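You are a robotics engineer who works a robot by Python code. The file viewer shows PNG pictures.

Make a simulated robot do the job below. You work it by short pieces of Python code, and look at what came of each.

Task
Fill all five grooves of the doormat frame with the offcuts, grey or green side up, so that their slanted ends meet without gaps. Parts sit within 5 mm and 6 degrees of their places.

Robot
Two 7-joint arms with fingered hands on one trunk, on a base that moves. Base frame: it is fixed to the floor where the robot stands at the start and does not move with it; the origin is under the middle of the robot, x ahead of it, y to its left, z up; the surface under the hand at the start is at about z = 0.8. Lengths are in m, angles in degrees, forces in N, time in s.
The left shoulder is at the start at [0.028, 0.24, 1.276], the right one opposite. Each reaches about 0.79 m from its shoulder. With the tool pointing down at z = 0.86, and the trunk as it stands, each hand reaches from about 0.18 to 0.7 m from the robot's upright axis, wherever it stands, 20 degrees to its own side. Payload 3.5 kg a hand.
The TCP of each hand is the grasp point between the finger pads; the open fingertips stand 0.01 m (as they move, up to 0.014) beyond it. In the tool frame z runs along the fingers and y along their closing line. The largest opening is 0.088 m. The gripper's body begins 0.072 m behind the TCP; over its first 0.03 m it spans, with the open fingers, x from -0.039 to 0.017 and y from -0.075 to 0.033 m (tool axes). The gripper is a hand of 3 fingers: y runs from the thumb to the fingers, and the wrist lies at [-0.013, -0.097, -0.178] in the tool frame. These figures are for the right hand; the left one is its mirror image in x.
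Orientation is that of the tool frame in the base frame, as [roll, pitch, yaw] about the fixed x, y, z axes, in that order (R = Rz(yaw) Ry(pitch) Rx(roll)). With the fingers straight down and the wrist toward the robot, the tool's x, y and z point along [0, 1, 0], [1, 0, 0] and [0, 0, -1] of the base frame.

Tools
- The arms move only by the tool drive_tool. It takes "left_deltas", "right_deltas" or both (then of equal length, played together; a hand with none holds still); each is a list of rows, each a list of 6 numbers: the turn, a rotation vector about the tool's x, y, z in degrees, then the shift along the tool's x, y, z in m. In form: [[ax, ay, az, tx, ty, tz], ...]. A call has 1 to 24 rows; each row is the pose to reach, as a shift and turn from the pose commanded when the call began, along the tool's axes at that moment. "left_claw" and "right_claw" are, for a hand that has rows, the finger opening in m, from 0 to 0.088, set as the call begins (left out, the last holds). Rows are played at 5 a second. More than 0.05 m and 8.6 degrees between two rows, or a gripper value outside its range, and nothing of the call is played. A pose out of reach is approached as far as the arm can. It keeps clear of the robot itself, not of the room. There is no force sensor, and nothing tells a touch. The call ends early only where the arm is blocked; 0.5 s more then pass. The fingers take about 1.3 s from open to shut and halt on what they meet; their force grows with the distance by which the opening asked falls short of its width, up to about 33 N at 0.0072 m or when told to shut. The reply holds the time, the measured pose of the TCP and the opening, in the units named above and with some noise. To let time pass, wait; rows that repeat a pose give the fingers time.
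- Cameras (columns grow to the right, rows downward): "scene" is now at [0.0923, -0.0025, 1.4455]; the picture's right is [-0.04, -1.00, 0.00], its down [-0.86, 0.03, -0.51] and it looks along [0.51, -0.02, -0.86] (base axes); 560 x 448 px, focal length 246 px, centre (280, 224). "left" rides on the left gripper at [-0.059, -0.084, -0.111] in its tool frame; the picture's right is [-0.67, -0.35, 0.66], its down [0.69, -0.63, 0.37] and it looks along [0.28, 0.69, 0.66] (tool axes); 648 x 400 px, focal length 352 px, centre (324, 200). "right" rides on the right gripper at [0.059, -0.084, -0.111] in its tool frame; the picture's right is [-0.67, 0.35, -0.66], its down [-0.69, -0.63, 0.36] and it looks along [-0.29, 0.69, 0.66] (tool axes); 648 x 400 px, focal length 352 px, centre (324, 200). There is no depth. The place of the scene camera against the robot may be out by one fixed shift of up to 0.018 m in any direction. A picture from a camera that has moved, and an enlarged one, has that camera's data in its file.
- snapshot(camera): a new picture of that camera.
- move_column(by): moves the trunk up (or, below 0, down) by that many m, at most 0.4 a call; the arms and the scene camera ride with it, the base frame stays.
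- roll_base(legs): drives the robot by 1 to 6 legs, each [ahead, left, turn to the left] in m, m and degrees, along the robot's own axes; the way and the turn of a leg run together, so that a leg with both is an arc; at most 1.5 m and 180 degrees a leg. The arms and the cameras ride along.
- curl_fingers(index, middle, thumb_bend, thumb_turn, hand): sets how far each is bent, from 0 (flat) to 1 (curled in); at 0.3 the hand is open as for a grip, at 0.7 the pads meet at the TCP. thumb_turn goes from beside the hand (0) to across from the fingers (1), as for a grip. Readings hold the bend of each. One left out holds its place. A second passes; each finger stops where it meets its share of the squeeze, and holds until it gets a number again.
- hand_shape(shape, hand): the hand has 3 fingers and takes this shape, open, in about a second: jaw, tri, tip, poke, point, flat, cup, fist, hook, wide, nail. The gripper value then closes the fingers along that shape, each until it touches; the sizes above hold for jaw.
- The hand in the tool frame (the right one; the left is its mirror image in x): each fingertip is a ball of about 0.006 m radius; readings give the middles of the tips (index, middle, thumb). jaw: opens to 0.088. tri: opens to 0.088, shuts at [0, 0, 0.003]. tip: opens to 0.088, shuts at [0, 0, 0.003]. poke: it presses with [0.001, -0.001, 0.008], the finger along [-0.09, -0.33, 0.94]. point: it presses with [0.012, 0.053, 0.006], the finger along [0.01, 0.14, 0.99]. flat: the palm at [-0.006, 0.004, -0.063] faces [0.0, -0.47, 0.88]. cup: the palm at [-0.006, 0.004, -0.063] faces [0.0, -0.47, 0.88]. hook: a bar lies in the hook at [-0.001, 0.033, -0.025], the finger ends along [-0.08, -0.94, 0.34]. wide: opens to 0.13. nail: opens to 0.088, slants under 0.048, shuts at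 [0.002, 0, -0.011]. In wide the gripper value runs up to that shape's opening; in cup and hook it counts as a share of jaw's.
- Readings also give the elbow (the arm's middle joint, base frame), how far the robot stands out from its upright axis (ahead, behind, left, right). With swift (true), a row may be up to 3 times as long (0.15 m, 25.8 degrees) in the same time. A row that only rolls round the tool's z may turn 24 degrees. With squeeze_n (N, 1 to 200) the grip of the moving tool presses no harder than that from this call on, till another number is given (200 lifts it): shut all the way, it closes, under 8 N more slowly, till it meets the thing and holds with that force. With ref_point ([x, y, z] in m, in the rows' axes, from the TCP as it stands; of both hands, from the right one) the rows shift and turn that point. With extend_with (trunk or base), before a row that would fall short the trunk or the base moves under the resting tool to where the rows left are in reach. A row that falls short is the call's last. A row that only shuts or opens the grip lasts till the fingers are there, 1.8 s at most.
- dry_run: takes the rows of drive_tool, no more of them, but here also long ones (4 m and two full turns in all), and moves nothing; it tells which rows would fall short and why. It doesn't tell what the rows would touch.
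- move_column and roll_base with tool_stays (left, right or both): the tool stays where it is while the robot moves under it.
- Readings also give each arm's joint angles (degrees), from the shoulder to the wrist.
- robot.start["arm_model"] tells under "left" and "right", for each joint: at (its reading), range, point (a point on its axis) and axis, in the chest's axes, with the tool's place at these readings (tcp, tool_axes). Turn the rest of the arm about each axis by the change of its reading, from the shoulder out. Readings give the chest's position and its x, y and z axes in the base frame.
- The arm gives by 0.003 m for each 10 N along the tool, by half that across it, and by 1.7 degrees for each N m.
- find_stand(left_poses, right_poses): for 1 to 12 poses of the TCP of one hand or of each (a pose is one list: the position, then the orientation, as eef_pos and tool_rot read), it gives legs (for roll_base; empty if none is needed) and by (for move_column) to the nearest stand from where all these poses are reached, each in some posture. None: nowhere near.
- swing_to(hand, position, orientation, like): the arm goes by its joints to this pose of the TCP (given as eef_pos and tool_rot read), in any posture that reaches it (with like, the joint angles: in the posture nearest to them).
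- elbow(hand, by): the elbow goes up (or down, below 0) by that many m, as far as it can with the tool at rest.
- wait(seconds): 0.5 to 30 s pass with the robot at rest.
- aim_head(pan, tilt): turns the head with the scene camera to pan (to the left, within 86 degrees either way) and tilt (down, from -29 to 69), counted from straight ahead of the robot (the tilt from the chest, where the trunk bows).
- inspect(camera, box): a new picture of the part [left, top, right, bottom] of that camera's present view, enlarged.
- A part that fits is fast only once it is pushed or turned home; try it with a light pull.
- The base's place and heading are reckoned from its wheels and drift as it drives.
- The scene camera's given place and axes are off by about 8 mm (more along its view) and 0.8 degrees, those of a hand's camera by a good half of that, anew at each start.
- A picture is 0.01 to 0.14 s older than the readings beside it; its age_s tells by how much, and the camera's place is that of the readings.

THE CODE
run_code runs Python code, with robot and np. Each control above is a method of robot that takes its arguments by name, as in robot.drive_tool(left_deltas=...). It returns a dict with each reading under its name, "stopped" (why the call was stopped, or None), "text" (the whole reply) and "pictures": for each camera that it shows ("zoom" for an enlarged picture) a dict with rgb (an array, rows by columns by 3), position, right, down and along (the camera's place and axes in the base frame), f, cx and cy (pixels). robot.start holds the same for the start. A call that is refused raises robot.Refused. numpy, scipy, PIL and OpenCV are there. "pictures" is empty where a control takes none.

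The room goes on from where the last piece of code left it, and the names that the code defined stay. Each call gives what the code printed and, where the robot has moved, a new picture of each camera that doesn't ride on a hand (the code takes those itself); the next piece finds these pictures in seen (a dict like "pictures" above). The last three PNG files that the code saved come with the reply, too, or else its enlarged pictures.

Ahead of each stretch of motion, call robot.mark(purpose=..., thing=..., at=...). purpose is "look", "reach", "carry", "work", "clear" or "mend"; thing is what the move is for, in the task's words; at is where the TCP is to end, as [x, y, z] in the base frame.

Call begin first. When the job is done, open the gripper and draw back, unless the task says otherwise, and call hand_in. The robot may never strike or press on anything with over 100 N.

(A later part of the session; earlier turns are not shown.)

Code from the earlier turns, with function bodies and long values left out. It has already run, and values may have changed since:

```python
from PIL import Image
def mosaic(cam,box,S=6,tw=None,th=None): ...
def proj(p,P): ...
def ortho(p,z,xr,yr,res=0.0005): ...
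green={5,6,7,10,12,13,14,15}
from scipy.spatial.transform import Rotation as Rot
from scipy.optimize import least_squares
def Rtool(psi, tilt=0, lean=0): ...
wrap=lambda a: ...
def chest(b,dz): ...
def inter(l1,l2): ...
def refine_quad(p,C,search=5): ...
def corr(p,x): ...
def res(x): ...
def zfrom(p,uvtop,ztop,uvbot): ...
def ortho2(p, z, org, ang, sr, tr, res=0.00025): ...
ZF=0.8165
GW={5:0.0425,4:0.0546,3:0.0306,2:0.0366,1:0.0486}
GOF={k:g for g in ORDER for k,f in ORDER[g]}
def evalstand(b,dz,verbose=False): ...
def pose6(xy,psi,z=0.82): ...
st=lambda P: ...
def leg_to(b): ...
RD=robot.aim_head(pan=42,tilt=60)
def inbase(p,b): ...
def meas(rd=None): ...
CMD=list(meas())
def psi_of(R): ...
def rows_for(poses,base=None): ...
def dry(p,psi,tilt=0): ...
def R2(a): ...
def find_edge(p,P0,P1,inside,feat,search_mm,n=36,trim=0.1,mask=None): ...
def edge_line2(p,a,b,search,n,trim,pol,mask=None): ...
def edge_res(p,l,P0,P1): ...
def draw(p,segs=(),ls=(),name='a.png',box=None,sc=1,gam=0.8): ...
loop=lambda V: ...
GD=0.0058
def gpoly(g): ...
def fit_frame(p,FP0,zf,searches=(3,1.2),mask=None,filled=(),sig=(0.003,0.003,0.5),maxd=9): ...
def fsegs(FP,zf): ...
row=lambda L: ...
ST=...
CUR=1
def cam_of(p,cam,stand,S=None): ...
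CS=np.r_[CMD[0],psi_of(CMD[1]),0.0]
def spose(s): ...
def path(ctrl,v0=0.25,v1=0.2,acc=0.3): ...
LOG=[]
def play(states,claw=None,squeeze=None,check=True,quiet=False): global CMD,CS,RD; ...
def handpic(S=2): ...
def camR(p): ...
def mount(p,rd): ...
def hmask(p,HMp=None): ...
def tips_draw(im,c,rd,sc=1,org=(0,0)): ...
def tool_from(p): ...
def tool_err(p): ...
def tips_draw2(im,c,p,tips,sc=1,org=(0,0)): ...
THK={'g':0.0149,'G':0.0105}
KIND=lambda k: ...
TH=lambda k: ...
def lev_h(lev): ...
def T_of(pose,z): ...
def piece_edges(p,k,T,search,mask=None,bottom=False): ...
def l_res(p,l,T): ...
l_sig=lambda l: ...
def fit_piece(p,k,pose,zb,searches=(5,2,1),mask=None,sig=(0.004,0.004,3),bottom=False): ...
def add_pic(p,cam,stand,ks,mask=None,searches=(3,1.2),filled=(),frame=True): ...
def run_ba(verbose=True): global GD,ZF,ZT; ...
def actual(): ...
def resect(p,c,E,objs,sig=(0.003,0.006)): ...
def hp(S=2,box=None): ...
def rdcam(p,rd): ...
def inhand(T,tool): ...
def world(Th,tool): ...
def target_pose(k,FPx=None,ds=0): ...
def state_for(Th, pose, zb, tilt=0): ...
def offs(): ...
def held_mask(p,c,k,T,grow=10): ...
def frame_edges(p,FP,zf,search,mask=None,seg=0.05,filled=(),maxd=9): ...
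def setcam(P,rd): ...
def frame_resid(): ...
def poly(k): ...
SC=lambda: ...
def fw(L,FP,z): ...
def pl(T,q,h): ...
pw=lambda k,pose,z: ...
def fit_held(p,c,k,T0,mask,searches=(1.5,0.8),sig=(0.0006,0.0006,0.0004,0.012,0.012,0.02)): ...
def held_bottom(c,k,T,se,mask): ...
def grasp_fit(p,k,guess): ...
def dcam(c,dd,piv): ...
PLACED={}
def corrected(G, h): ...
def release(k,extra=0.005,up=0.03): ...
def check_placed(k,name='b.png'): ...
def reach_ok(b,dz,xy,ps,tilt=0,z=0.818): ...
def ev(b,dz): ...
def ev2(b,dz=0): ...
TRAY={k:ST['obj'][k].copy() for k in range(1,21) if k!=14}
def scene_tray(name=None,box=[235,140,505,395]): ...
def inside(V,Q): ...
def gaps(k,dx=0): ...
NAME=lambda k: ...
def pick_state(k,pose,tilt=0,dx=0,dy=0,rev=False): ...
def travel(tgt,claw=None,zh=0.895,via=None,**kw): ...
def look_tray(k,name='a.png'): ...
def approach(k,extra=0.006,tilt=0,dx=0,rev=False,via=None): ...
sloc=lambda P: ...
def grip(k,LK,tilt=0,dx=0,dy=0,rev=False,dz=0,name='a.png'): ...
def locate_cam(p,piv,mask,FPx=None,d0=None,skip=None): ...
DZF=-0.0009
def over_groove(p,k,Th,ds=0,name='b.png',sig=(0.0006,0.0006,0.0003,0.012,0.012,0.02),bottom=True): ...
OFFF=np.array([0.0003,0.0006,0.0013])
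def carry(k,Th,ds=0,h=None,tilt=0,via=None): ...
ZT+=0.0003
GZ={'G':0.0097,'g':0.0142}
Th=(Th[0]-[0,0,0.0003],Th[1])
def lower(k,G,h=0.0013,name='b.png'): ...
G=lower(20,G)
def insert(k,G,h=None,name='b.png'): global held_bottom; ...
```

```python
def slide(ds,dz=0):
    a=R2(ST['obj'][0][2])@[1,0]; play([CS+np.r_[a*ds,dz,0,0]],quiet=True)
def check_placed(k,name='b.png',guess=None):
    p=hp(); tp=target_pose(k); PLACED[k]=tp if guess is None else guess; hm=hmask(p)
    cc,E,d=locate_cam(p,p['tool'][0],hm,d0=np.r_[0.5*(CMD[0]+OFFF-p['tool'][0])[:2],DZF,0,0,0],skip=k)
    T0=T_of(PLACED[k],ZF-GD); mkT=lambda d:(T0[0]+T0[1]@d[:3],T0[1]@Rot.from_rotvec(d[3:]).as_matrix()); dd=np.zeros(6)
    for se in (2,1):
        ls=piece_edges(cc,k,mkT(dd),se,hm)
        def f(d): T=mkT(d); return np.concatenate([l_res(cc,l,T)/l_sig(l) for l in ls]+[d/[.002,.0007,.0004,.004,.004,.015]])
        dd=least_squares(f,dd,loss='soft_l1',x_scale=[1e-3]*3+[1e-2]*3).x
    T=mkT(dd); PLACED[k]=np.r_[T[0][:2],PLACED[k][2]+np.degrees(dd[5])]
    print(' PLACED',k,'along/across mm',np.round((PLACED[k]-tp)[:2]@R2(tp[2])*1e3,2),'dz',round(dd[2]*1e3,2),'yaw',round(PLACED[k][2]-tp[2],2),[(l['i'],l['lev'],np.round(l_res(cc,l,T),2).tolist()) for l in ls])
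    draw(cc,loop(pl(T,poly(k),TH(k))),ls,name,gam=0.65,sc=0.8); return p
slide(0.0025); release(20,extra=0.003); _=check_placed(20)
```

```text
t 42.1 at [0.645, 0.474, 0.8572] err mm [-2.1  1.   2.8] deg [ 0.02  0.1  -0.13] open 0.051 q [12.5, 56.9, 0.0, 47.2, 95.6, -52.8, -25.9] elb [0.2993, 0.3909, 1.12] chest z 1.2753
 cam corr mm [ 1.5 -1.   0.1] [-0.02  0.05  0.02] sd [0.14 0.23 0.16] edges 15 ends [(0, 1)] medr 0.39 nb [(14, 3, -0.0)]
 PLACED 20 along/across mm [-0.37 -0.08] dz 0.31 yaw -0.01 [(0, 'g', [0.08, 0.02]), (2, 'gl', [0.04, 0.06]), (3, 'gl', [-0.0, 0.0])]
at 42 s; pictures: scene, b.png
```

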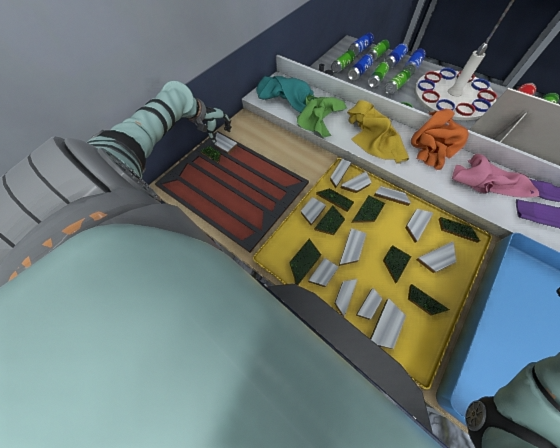

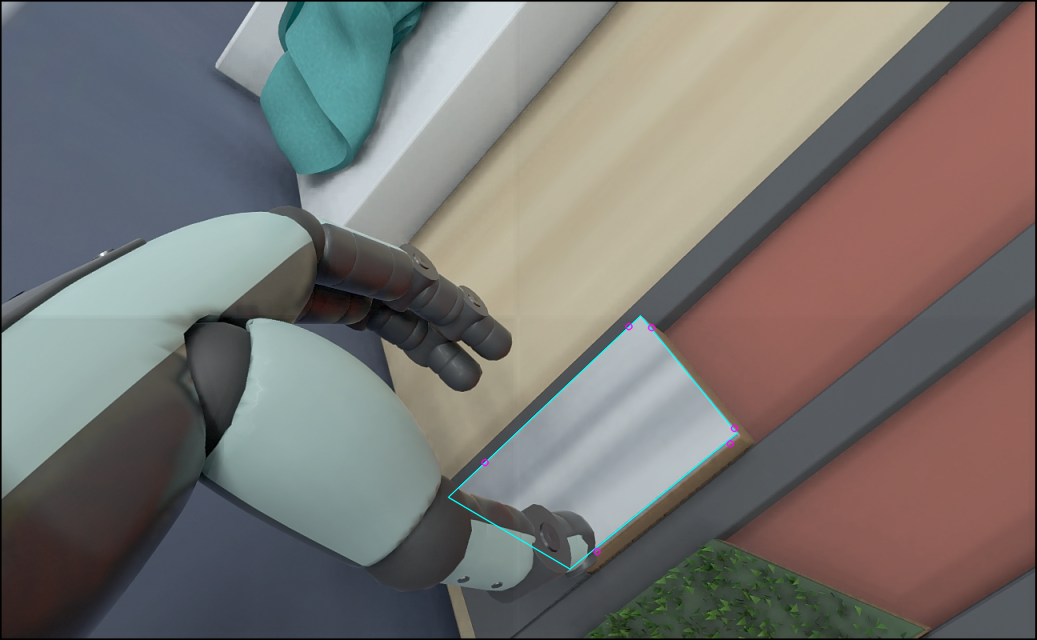

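```python
o=scene_tray()
for k in (10,15,6,7):
    print(k,[(dx,gaps(k,dx/1000)) for dx in (-20,-10,0,10,20)])
for k in (10,15,6,7,13,12):
    print(k,dry(np.r_[TRAY[k][:2],0.82],wrap(TRAY[k][2]-90)))
M=mosaic('scene',[235,140,505,395]); Image.fromarray(ortho(cam_of(M,0,1),0.82,(0.24,0.80),(-0.40,0.18),0.0006)).save('a.png')
```

```text
scene moved: {} unseen []
10 [(-20, [(30, 11), (15, 9)]), (-10, [(31, 11), (15, 9)]), (0, [(31, 11), (15, 9)]), (10, [(33, 11), (15, 9)]), (20, [(36, 11), (15, 9)])]
15 [(-20, [(40, None), (15, 16)]), (-10, [(40, None), (14, 16)]), (0, [(40, None), (14, 16)]), (10, [(40, None), (14, 16)]), (20, [(40, None), (13, 16)])]
6 [(-20, [(14, 10), (32, 2)]), (-10, [(12, 10), (29, 2)]), (0, [(12, 10), (28, 2)]), (10, [(26, 9), (19, 1)]), (20, [(26, 9), (19, 1)])]
7 [(-20, [(25, 6), (40, None)]), (-10, [(25, 6), (40, None)]), (0, [(25, 6), (40, None)]), (10, [(40, None), (40, None)]), (20, [(40, None), (40, None)])]
10 every row is in reach
15 every row is in reach
6 every row is in reach
7 every row is in reach
13 every row is in reach
12 left hand would fall short: row 7, 8 (row 7: the arm would meet the robot's body; short by 0.009 m and 1.0 degrees; another posture of the arm reaches the last pose; with extend_with the robot looks for a place from which the rows are in reach)
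at 42 s; pictures: scene, a.png
```

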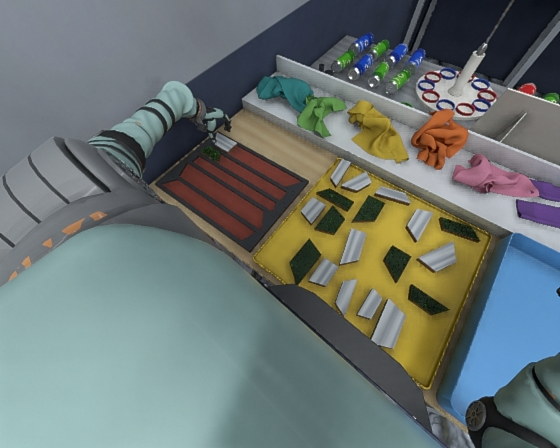

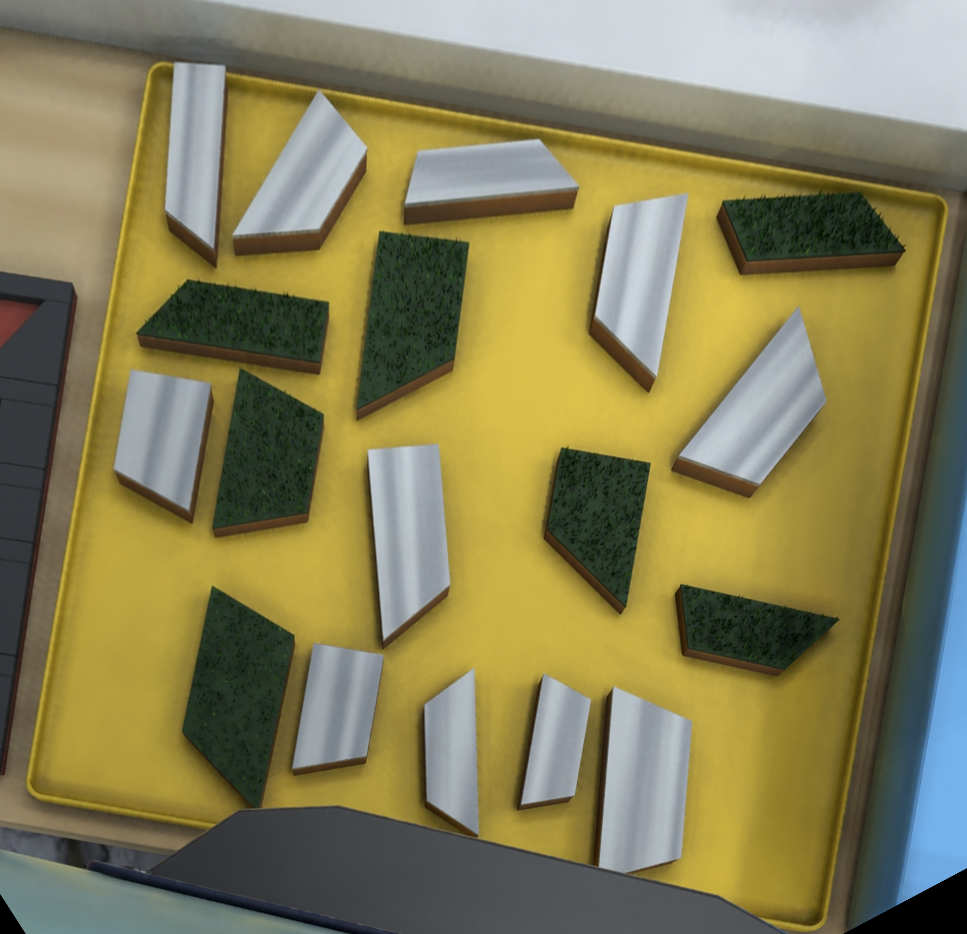

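```python
LK=approach(10,extra=0.0035,dx=0.008)
print(RD['left_fingertips'])
```

```text
t 46.4 at [0.5194, 0.0178, 0.8459] err mm [ 0.1 -1.   2.6] deg [-0.06  0.21 -0.12] open 0.0584 q [17.5, -5.8, -17.1, 86.3, 29.3, -155.1, 170.5] elb [0.2575, 0.0954, 0.9934] chest z 1.2754
 cam corr [ 0.5 -0.1 -0.8] [-0.11  0.    0.1 ] off [ 0.6 -1.2  1.8 -0.   0. ] piece moved [0.1 0.1 0. ] [(0, 'G'), (2, 'Gl'), (2, 'b'), (3, 'Gl'), (3, 'b')] 13
[[-0.0063, 0.0349, 0.0027], [0.0088, 0.0351, 0.0034], [0.0002, -0.0354, 0.0028]]
at 46 s; pictures: scene, a.png
```

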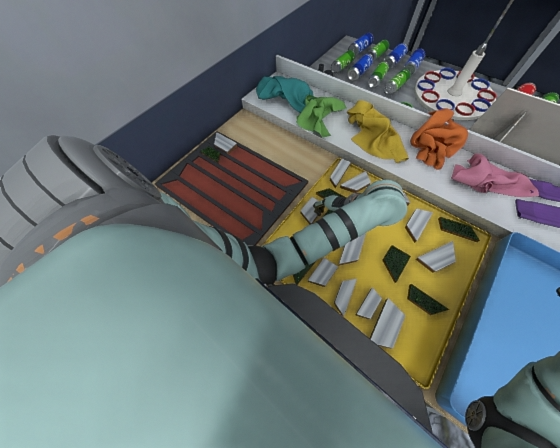

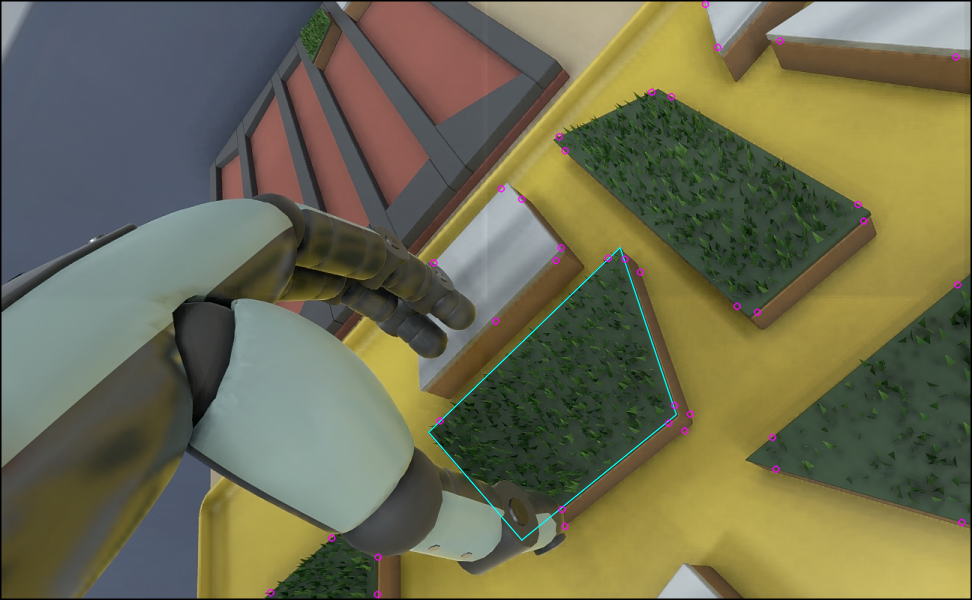

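```python
def ease(k,LK,dx,D=0.0085,sign=-1):
    xk,off,d=LK; S=lambda dy,z:pick_state(k,xk,0,dx,sign*dy+0.0003)-off+[0,0,z-GZ[KIND(k)],0,0]
    zt=0.0183
    play([S(0.0015,zt+0.012),S(0.0016,zt+0.005),S(0.0016,zt+0.001),S(0.0017,zt),S(0.005,zt),S(D+0.001,zt),S(D+0.003,zt),S(D+0.0015,zt),S(D-0.0003,zt)])
    y=Rtool(wrap(xk[2]-90))[:2,1]; TRAY[k]=xk+np.r_[sign*D*y,0]
    return look_tray(k)
LK=ease(10,LK,0.004)
print((LK[0][:2]-(CMD[0]+LK[1][:3])[:2])@CMD[1][:2,:2]*1e3)
```

```text
t 48.4 at [0.5194, 0.0129, 0.8261] err mm [-1.6  1.   2. ] deg [-0.08  0.12 -0.15] open 0.0581 q [18.8, -3.8, -20.2, 81.8, 30.9, -151.3, 172.6] elb [0.2666, 0.1002, 0.996] chest z 1.2752
 cam corr [ 0.8 -1.3 -0.3] [-0.09  0.1   0.05] off [-0.8 -0.3  1.7 -0.1  0. ] piece moved [0.4 0.8 2. ] [(0, 'G'), (2, 'Gl'), (2, 'b'), (3, 'Gl'), (3, 'b')] 12
[-5.74458006 -0.48468629]
at 48 s; pictures: scene, a.png
```

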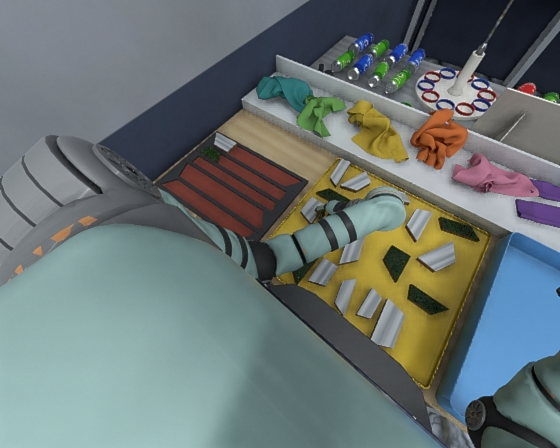

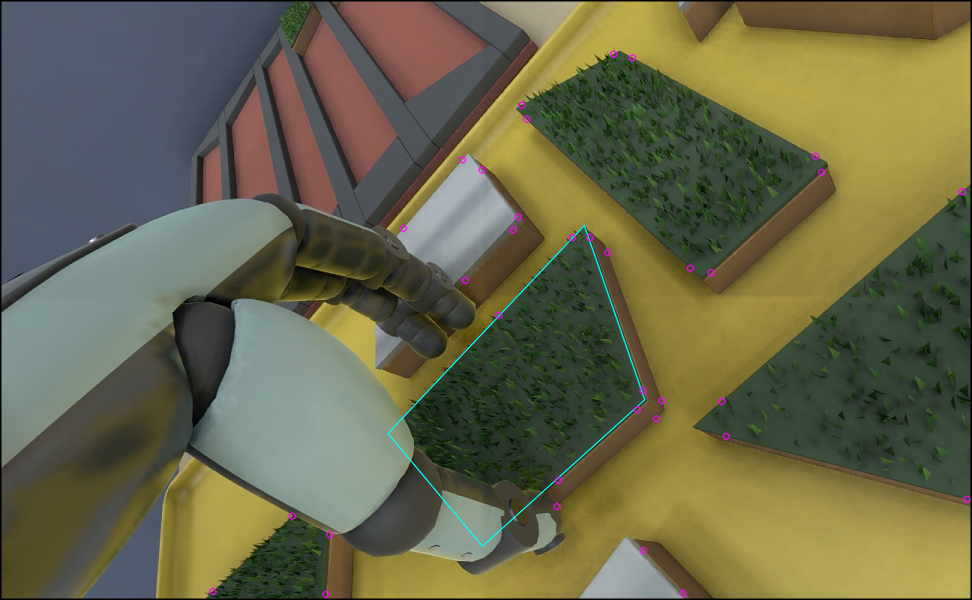

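```python
def grip(k,LK,tilt=0,dx=0,dy=0,rev=False,dz=0,name='a.png',keep_psi=False,short=0.005):
    xk,off,d=LK; s=pick_state(k,xk,tilt,dx,dy+0.0003,rev)-off+[0,0,dz,0,0]
    if keep_psi: s[3]=CS[3]
    hs=[0.020,0.010,0.003,0] if CS[2]-s[2]>0.02 else [0.005,0.0015,0]
    play([s+[0,0,h,0,0] for h in hs],quiet=True)
    play([s],claw=GW[GOF[k]]-short,squeeze=200)
    p=hp(); pp,R=p['tool']; c=cam_of(p,1,CUR)
    zc=0.5*(CMD[0][2]+off[2]-pp[2])+0.5*d[2]
    x0=np.r_[pp[:2]-dx*Rtool(s[3])[:2,0],psi_of(R)+90-(180 if rev else 0)]
    x,ls,rms=fit_piece(c,k,x0,ZT-zc,(4,2,1),hmask(p),bottom=True)
    T,dd,ls,info=fit_held(p,c,k,T_of(x,ZT-zc),hmask(p),searches=(1,),sig=(0.002,0.002,0.0004,0.006,0.006,0.02))
    Th=inhand(T,p['tool']); print(' zc %.1f in hand mm'%(zc*1e3),np.round(Th[0]*1e3,1),'yaw',round(wrap(x[2]-psi_of(R)-90),2),np.round(dd[:3]*1e3,2),info,RD['left_fingertips'])
    if name: draw(c,loop(pl(T,poly(k),TH(k)))+loop(pl(T,poly(k),0)),ls,name,gam=0.7,sc=0.75)
    assert abs(RD['left_opening']-(GW[GOF[k]]-0.0035))<0.003,'grip width'
    return Th
Th=grip(10,LK,dx=0.005,keep_psi=True)
```

```text
t 50.4 at [0.5192, 0.0119, 0.8188] err mm [-2.5  0.5  3.2] deg [-0.08  0.12 -0.15] open 0.049 q [19.2, -3.0, -21.2, 80.0, 30.7, -148.9, 172.6] elb [0.2718, 0.1052, 0.999] chest z 1.2752
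 zc -0.9 in hand mm [-5.1  1.4  9.8] yaw 1.91 [-0.18  0.07  0.48] [(0, 'G', [0.06, 0.06]), (2, 'Gl', [0.02, 0.01]), (3, 'Gl', [-0.01, 0.01])] [[-0.0047, 0.0321, 0.0028], [0.0087, 0.0315, 0.0028], [0.0002, -0.0297, 0.0035]]
at 50 s; pictures: scene, a.png
```

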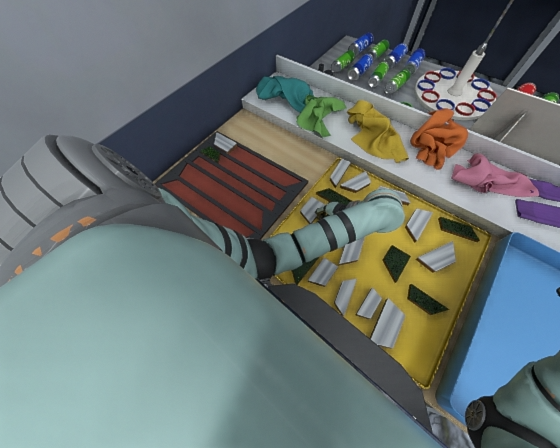

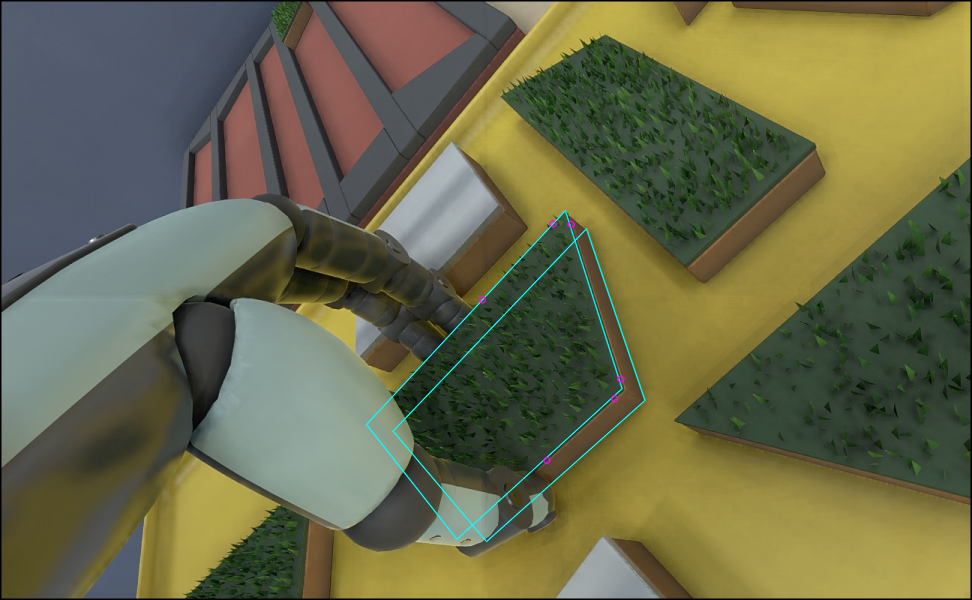

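```python
G=carry(10,Th,h=0.006); print(RD['left_fingertips'])
```

```text
t 54.9 at [0.4843, 0.5019, 0.8323] err mm [-1.2  0.1  2.7] deg [-0.2   0.04 -0.03] open 0.0509 q [0.7, 90.3, -62.4, 74.1, 31.6, 20.3, 52.5] elb [0.2513, 0.4533, 1.2533] chest z 1.2744
 slip mm [-0.15  1.28 -0.09] deg [-0.16 -2.04 -0.89] [(2, 'Gl', [-0.01, -0.0]), (3, 'Gl', [0.02, 0.02]), (2, 'b', [0.06, 0.02]), (3, 'b', [-0.12, -0.07])]
 cam corr mm [ 0.2 -0.6 -0.7] [0.13 0.13 0.02] sd [0.09 0.18 0.11] edges 34 ends [(0, 1)] medr 0.71 nb [(14, 2, -0.1), (14, 3, 0.7), (20, 0, 0.7), (20, 2, 0.3), (20, 3, 0.1)]
 piece-target: along -1.51 across 2.38 mm, underside above rib 6.66 mm, yaw -0.88, tilt [ 1.67 -0.56] off [-1.  -0.6  2. ]
[[-0.0047, 0.0321, 0.0028], [0.0087, 0.0315, 0.0028], [0.0001, -0.0321, 0.0032]]
at 55 s; pictures: scene, b.png
```

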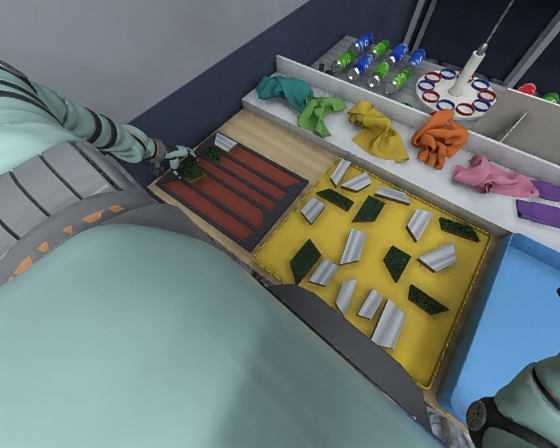

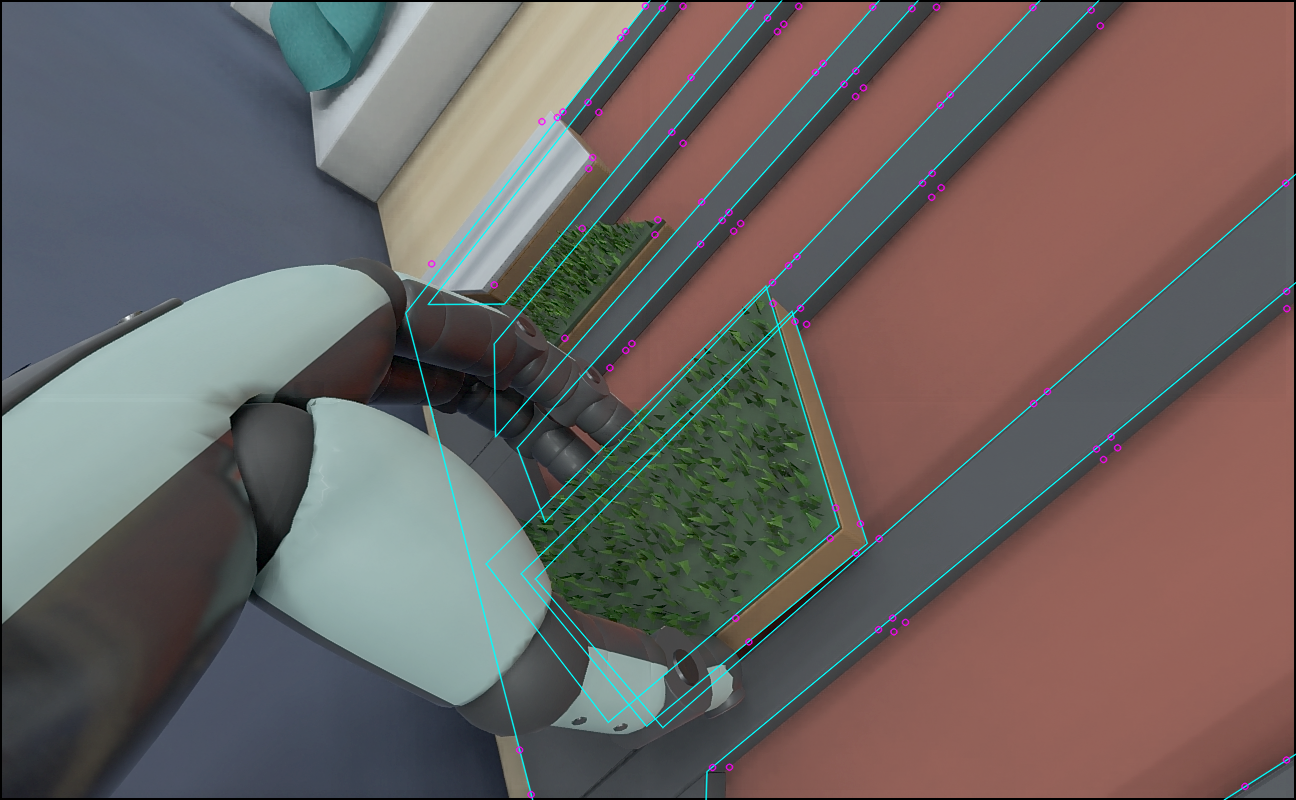

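```python
G=lower(10,G,h=0.002); print(RD['left_fingertips'],RD['left_joint angles'])
```

```text
slip mm [ 0.3   0.24 -0.23] deg [0.88 0.5  0.63] [(0, 'G', [0.02, -0.16]), (2, 'Gl', [0.03, -0.01]), (3, 'Gl', [-0.01, 0.0]), (2, 'b', [-0.08, -0.13]), (3, 'b', [-0.02, 0.01])]
 cam corr mm [ 1.  -0.6 -0.5] [-0.01  0.07 -0.07] sd [0.11 0.18 0.13] edges 32 ends [(0, 1)] medr 0.74 nb [(14, 2, -0.1), (14, 3, 0.7), (20, 0, 0.8), (20, 2, 0.2), (20, 3, 0.0)]
 piece-target: along 1.13 across 0.05 mm, underside above rib 2.29 mm, yaw 0.26, tilt [1.14 0.32] off [-0.6  0.2  2.6]
[[-0.0048, 0.0305, 0.0037], [0.0086, 0.0325, 0.0042], [-0.0001, -0.0309, 0.0031]] [2.1, 89.4, -63.7, 72.5, 30.5, 20.6, 53.8]
at 56 s; pictures: scene, b.png
```

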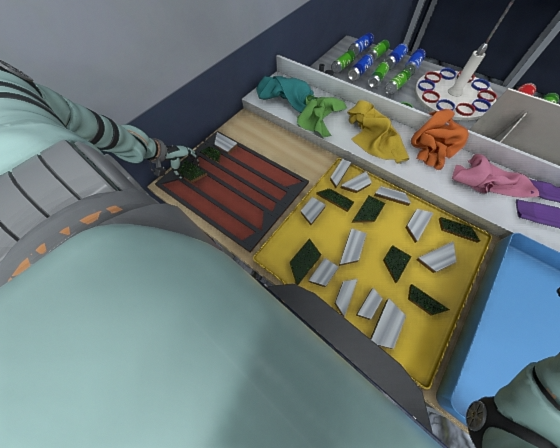

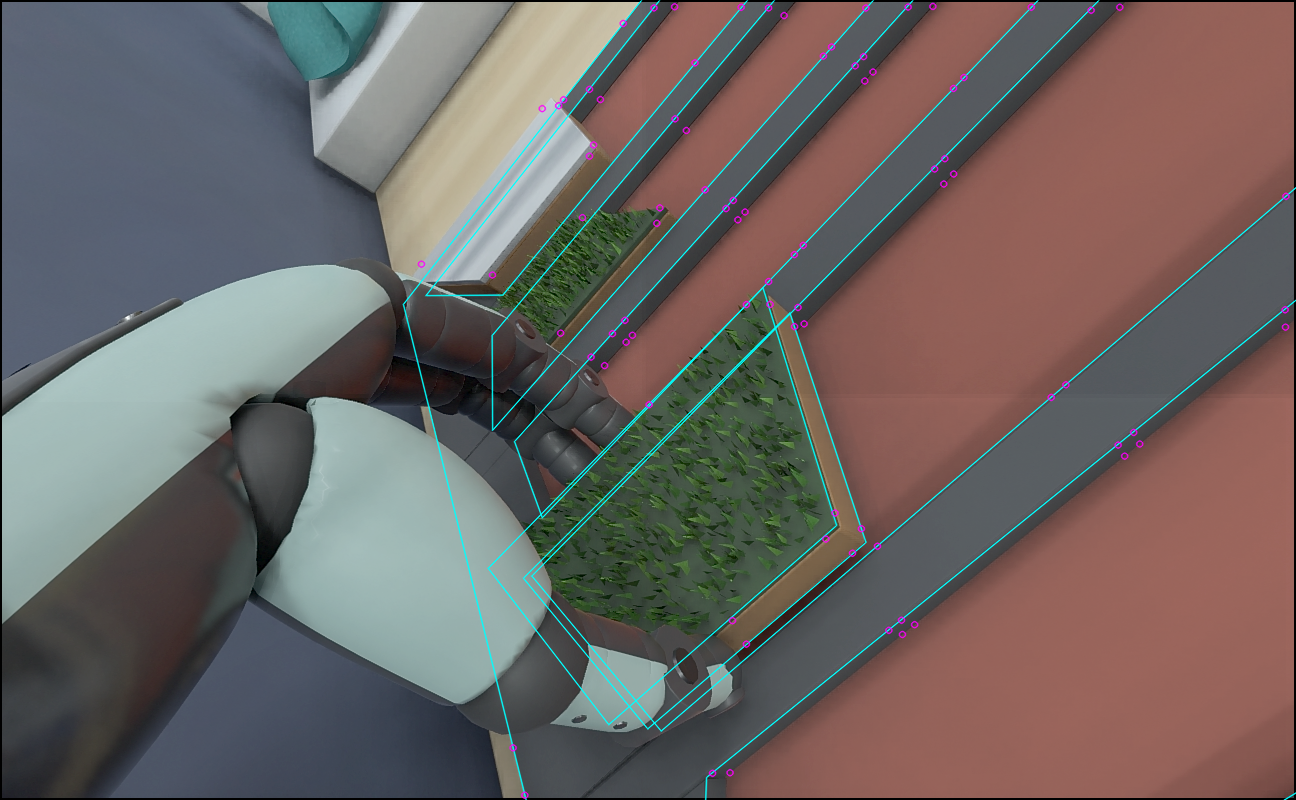

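```python
def retarget(G,ds):
    a=R2(ST['obj'][0][2])@[1,0]; G=dict(G); G['err']=G['err'].copy(); G['err'][:2]-=a*(ds-G['ds']); G['ds']=ds; return G
G2=insert(10,retarget(G,-0.0008))
```

```text
slip mm [ 0.1   0.25 -0.08] deg [-0.08 -1.   -0.23] [(0, 'G', [-0.03, -0.0]), (2, 'Gl', [-0.02, 0.02]), (3, 'Gl', [0.01, -0.01])]
 cam corr mm [ 0.2 -0.9 -0.8] [ 0.    0.02 -0.06] sd [0.11 0.18 0.13] edges 31 ends [(0, 1)] medr 0.8 nb [(14, 2, -0.1), (14, 3, 0.6), (20, 0, 0.8), (20, 2, 0.3), (20, 3, -0.0)]
 piece-target: along 0.30 across 0.15 mm, underside above rib -2.73 mm, yaw 0.03, tilt [2.16 0.2 ] off [-0.5  0.4  2.9]
[[-0.0048, 0.0305, 0.0037], [0.0092, 0.0318, 0.0033], [-0.0001, -0.0309, 0.0031]]
at 57 s; pictures: scene, b.png
```

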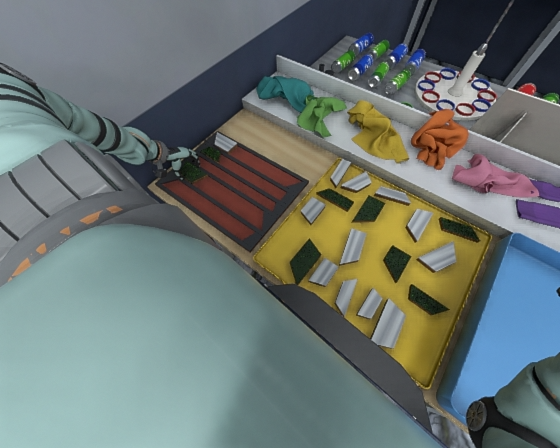

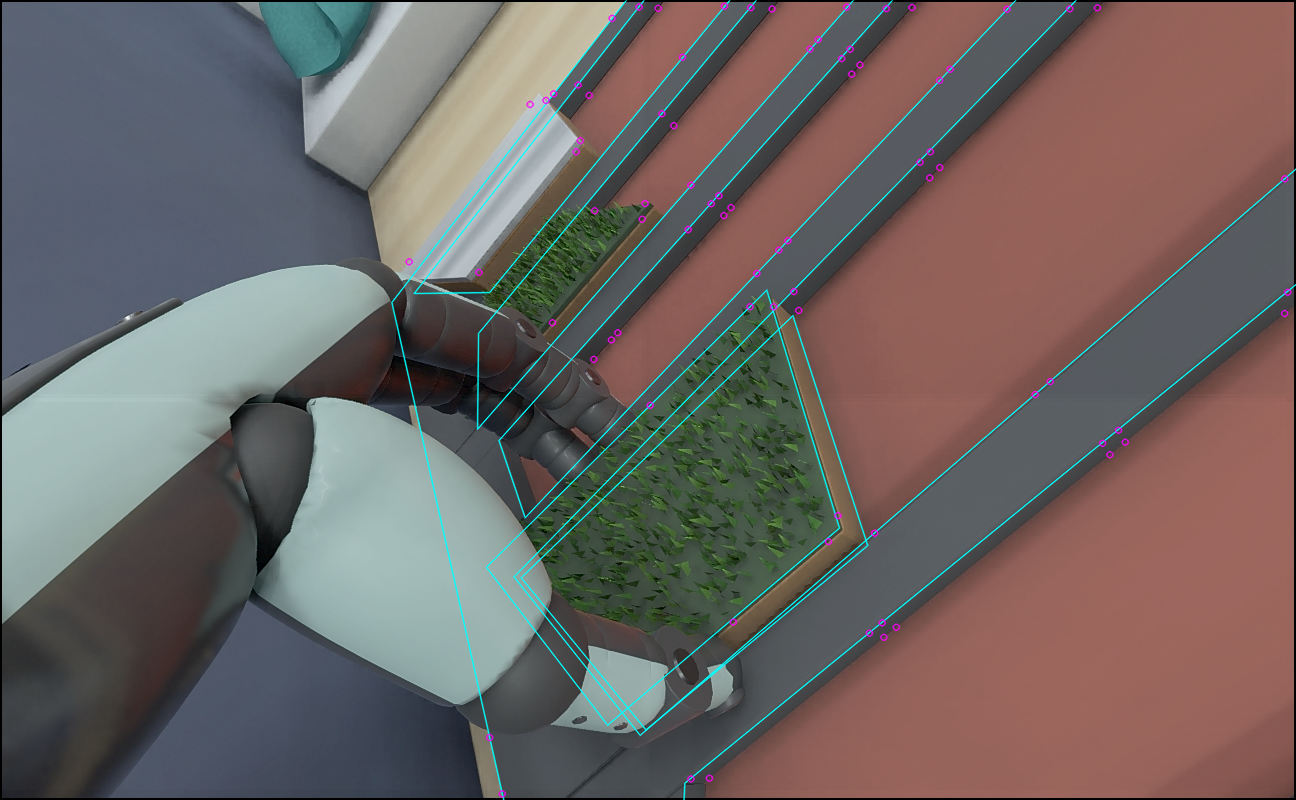

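```python
release(10,extra=0.004); _=check_placed(10)
def scene_zoom(k,name='a.png',r=35):
    c=cam_of(robot.snapshot(camera='scene')['pictures']['scene'],0,CUR); u=proj(c,np.r_[PLACED[k][:2],ZF]).round().astype(int)
    z=robot.inspect(camera='scene',box=[int(u[0]-r),int(u[1]-r*0.8),int(u[0]+r),int(u[1]+r*0.8)])['pictures']['zoom']
    draw(cam_of(z,0,CUR),loop(pw(k,PLACED[k],ZF-GD+TH(k))),name=name,sc=1.6,gam=0.6)
scene_zoom(10)
```

```text
t 58.8 at [0.4866, 0.5018, 0.8528] err mm [-1.2  0.7  3.2] deg [ 0.02  0.1  -0.06] open 0.0592 q [0.1, 94.0, -61.7, 77.5, 32.9, 19.5, 53.5] elb [0.2493, 0.4525, 1.2702] chest z 1.2744
 cam corr mm [ 0.2 -0.3 -0.4] [ 0.01  0.11 -0.03] sd [0.09 0.18 0.12] edges 38 ends [(0, 1)] medr 0.58 nb [(14, 2, -0.2), (14, 3, 0.6), (20, 0, 0.7), (20, 2, 0.1), (20, 3, 0.1)]
 PLACED 10 along/across mm [-0.59 -0.4 ] dz 0.33 yaw 0.25 [(0, 'G', [0.36, 0.19]), (2, 'Gl', [0.03, 0.03]), (3, 'Gl', [-0.0, 0.01])]
at 59 s; pictures: scene, b.png, a.png
```

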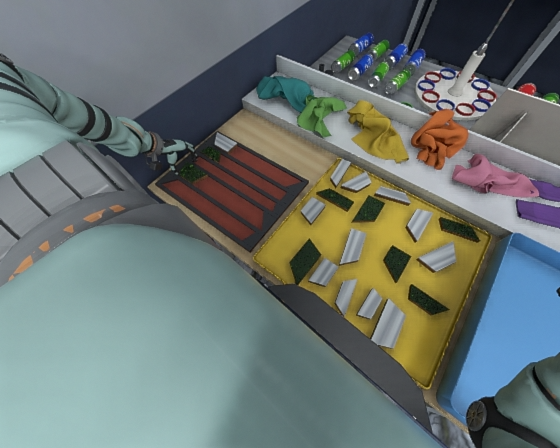

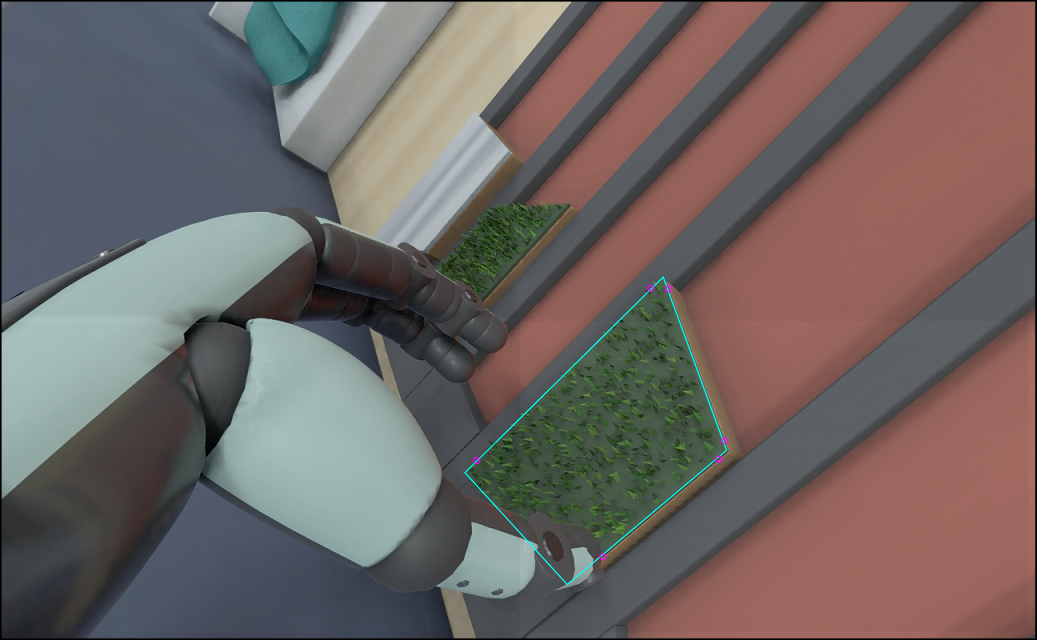

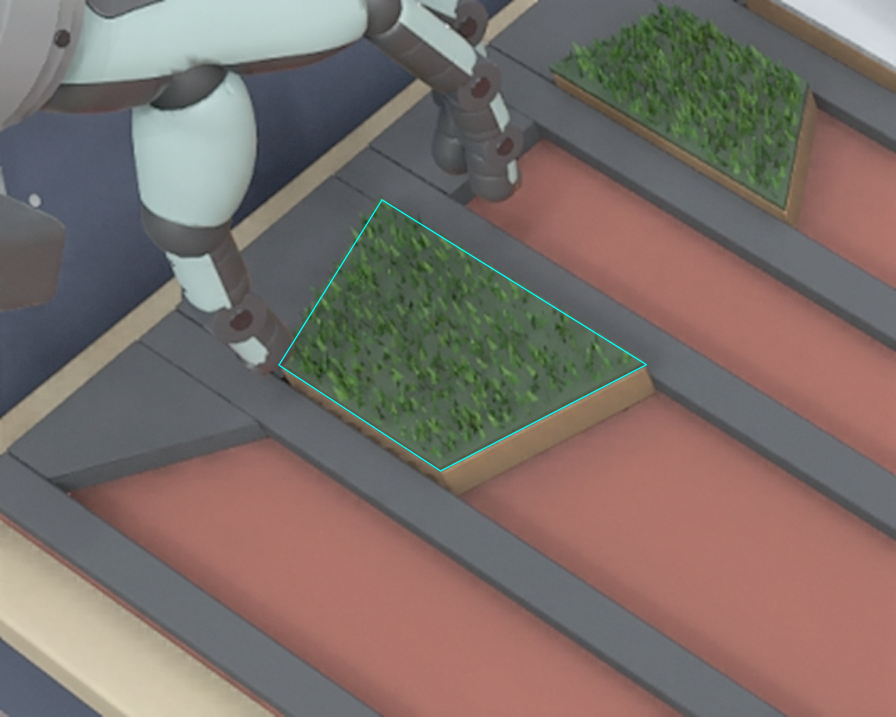

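```python
o=scene_tray()
for k in (15,6,7,13): print(k,dry(np.r_[TRAY[k][:2],0.82],wrap(TRAY[k][2]-90)))
LK=approach(15,extra=0.0035,dx=-0.001)
```

```text
scene moved: {} unseen []
15 every row is in reach
6 every row is in reach
7 every row is in reach
13 every row is in reach
t 62.6 at [0.3829, 0.0384, 0.8456] err mm [-2.4  0.2  2.3] deg [ 0.12  0.08 -0.1 ] open 0.0592 q [75.3, 58.2, -129.0, 118.3, -16.5, -6.4, 73.2] elb [0.4527, 0.2919, 1.2571] chest z 1.2746
 cam corr [ 1.   0.2 -0.7] [-0.22  0.06  0.06] off [-1.4  0.4  1.6 -0.   0. ] piece moved [-0.4  0.   0. ] [(0, 'G'), (1, 'G'), (2, 'Gl'), (2, 'b'), (3, 'Gl')] 11
at 63 s; pictures: scene, a.png
```

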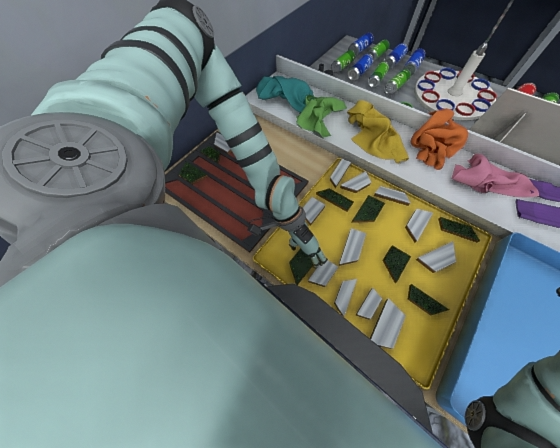

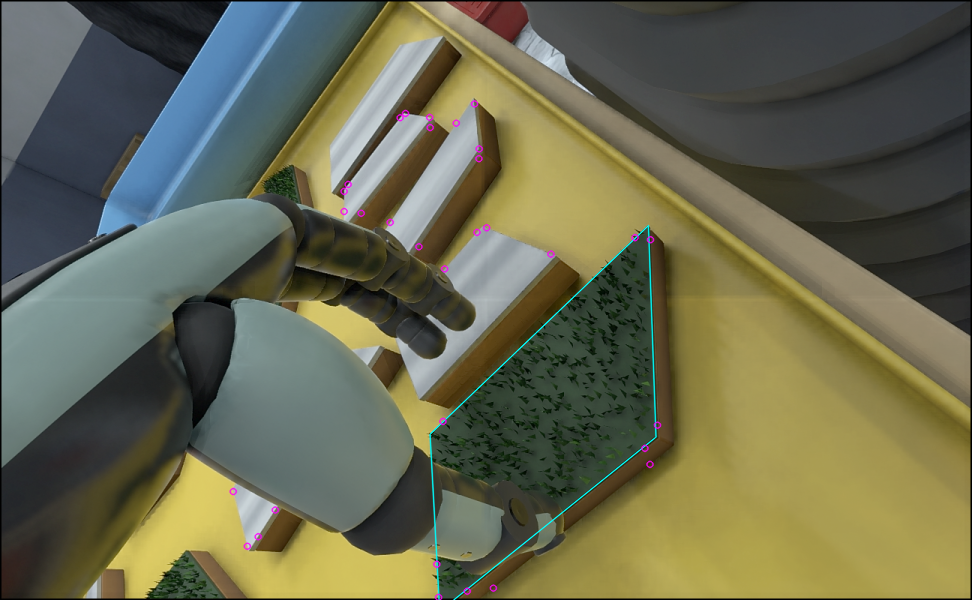

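```python
LK=ease(15,LK,-0.003,D=0.0115)
print((LK[0][:2]-(CMD[0]+LK[1][:3])[:2])@CMD[1][:2,:2]*1e3); TRAY[15]=LK[0]; print(gaps(15))
```

```text
t 64.7 at [0.3846, 0.0499, 0.8256] err mm [-1.4  0.9  1.3] deg [ 0.12  0.08 -0.16] open 0.0592 q [70.7, 58.9, -126.7, 115.1, -18.5, -4.4, 71.0] elb [0.4443, 0.3034, 1.2414] chest z 1.2746
 cam corr [-0.9  1.9 -0. ] [-0.06 -0.1   0.31] off [-2.4  2.8  1.3  0.2  0. ] piece moved [-0.1  2.4 -0.9] [(0, 'G'), (1, 'G'), (2, 'Gl'), (2, 'b'), (3, 'Gl'), (3, 'b')] 7
[ 3.8341066  -0.83804912]
[(40, None), (27, 16)]
at 65 s; pictures: scene, a.png
```

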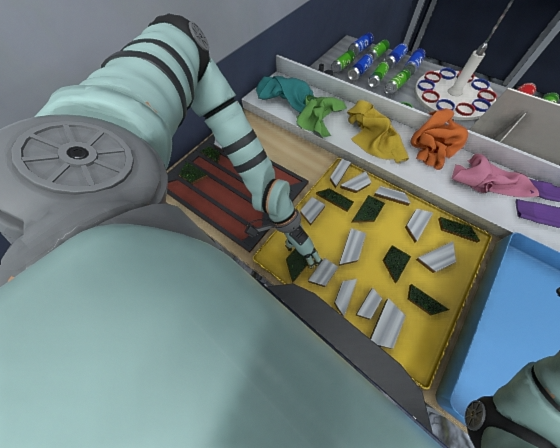

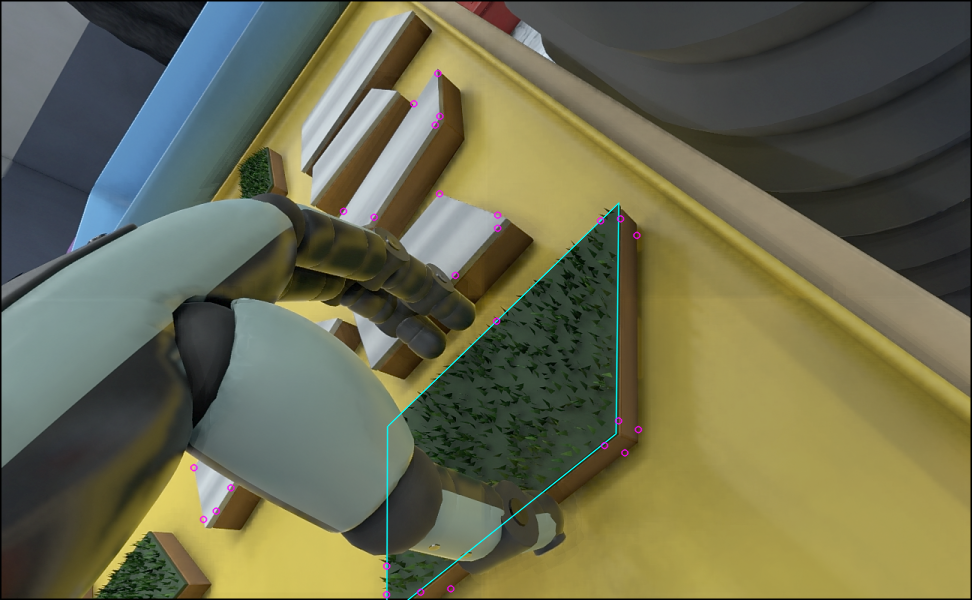

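```python
SQ=20
def grip(k,LK,tilt=0,dx=0,dy=0,rev=False,dz=0,name='a.png',keep_psi=False):
    xk,off,d=LK; s=pick_state(k,xk,tilt,dx,dy+0.0003,rev)-off+[0,0,dz,0,0]
    if keep_psi: s[3]=CS[3]
    hs=[0.020,0.010,0.003,0] if CS[2]-s[2]>0.02 else [0.005,0.0015,0]
    play([s+[0,0,h,0,0] for h in hs],quiet=True)
    play([s],claw=0.0,squeeze=SQ)
    p=hp(); pp,R=p['tool']; c=cam_of(p,1,CUR)
    zc=0.5*(CMD[0][2]+off[2]-pp[2])+0.5*d[2]
    x0=np.r_[pp[:2]-dx*Rtool(s[3])[:2,0],psi_of(R)+90-(180 if rev else 0)]
    x,ls,rms=fit_piece(c,k,x0,ZT-zc,(4,2,1),hmask(p),bottom=True)
    T,dd,ls,info=fit_held(p,c,k,T_of(x,ZT-zc),hmask(p),searches=(1,),sig=(0.002,0.002,0.0004,0.006,0.006,0.02))
    Th=inhand(T,p['tool']); print(' zc %.1f in hand mm'%(zc*1e3),np.round(Th[0]*1e3,1),'yaw',round(wrap(x[2]-psi_of(R)-90),2),np.round(dd[:3]*1e3,2),info)
    if name: draw(c,loop(pl(T,poly(k),TH(k)))+loop(pl(T,poly(k),0)),ls,name,gam=0.7,sc=0.6)
    assert abs(RD['left_opening']-(GW[GOF[k]]-0.0045))<0.0035,'grip width'
    return Th
Th=grip(15,LK,dx=-0.002)
G=carry(15,Th,ds=-0.001)
```

```text
t 66.6 at [0.3866, 0.0485, 0.8177] err mm [-1.3 -0.7  1.7] deg [-0.17  0.14 -0.04] open 0.0499 q [69.3, 58.0, -125.8, 112.8, -19.5, -2.6, 70.0] elb [0.4435, 0.2989, 1.2354] chest z 1.2746
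 zc -0.2 in hand mm [ 1.4 -0.6  9.4] yaw 0.31 [-0.23  0.27  0.53] [(0, 'G', [0.02, 0.07]), (1, 'G', [-0.04, 0.07]), (2, 'Gl', [0.01, 0.0]), (3, 'Gl', [-0.0, 0.01])]
t 70.3 at [0.4719, 0.4053, 0.8336] err mm [-0.7  0.5  2. ] deg [-0.1   0.02 -0.02] open 0.0455 q [-15.3, 89.6, -40.3, 96.9, -27.4, -8.6, 121.4] elb [0.2229, 0.4581, 1.2541] chest z 1.275
 slip mm [ 0.28 -0.42 -0.  ] deg [-0.11 -0.4  -0.06] [(0, 'G', [-0.01, -0.01]), (2, 'Gl', [0.01, 0.01]), (3, 'Gl', [0.01, 0.01]), (2, 'b', [-0.04, -0.07]), (3, 'b', [-0.1, -0.07])]
 cam corr mm [ 0.2 -0.7 -0.9] [ 0.02  0.09 -0.03] sd [0.12 0.32 0.13] edges 46 ends [(3, 1)] medr 0.54 nb []
 piece-target: along -0.71 across 0.19 mm, underside above rib 8.26 mm, yaw -0.11, tilt [0.42 0.1 ] off [-0.5 -0.3  1.1]
at 70 s; pictures: scene, a.png, b.png
```

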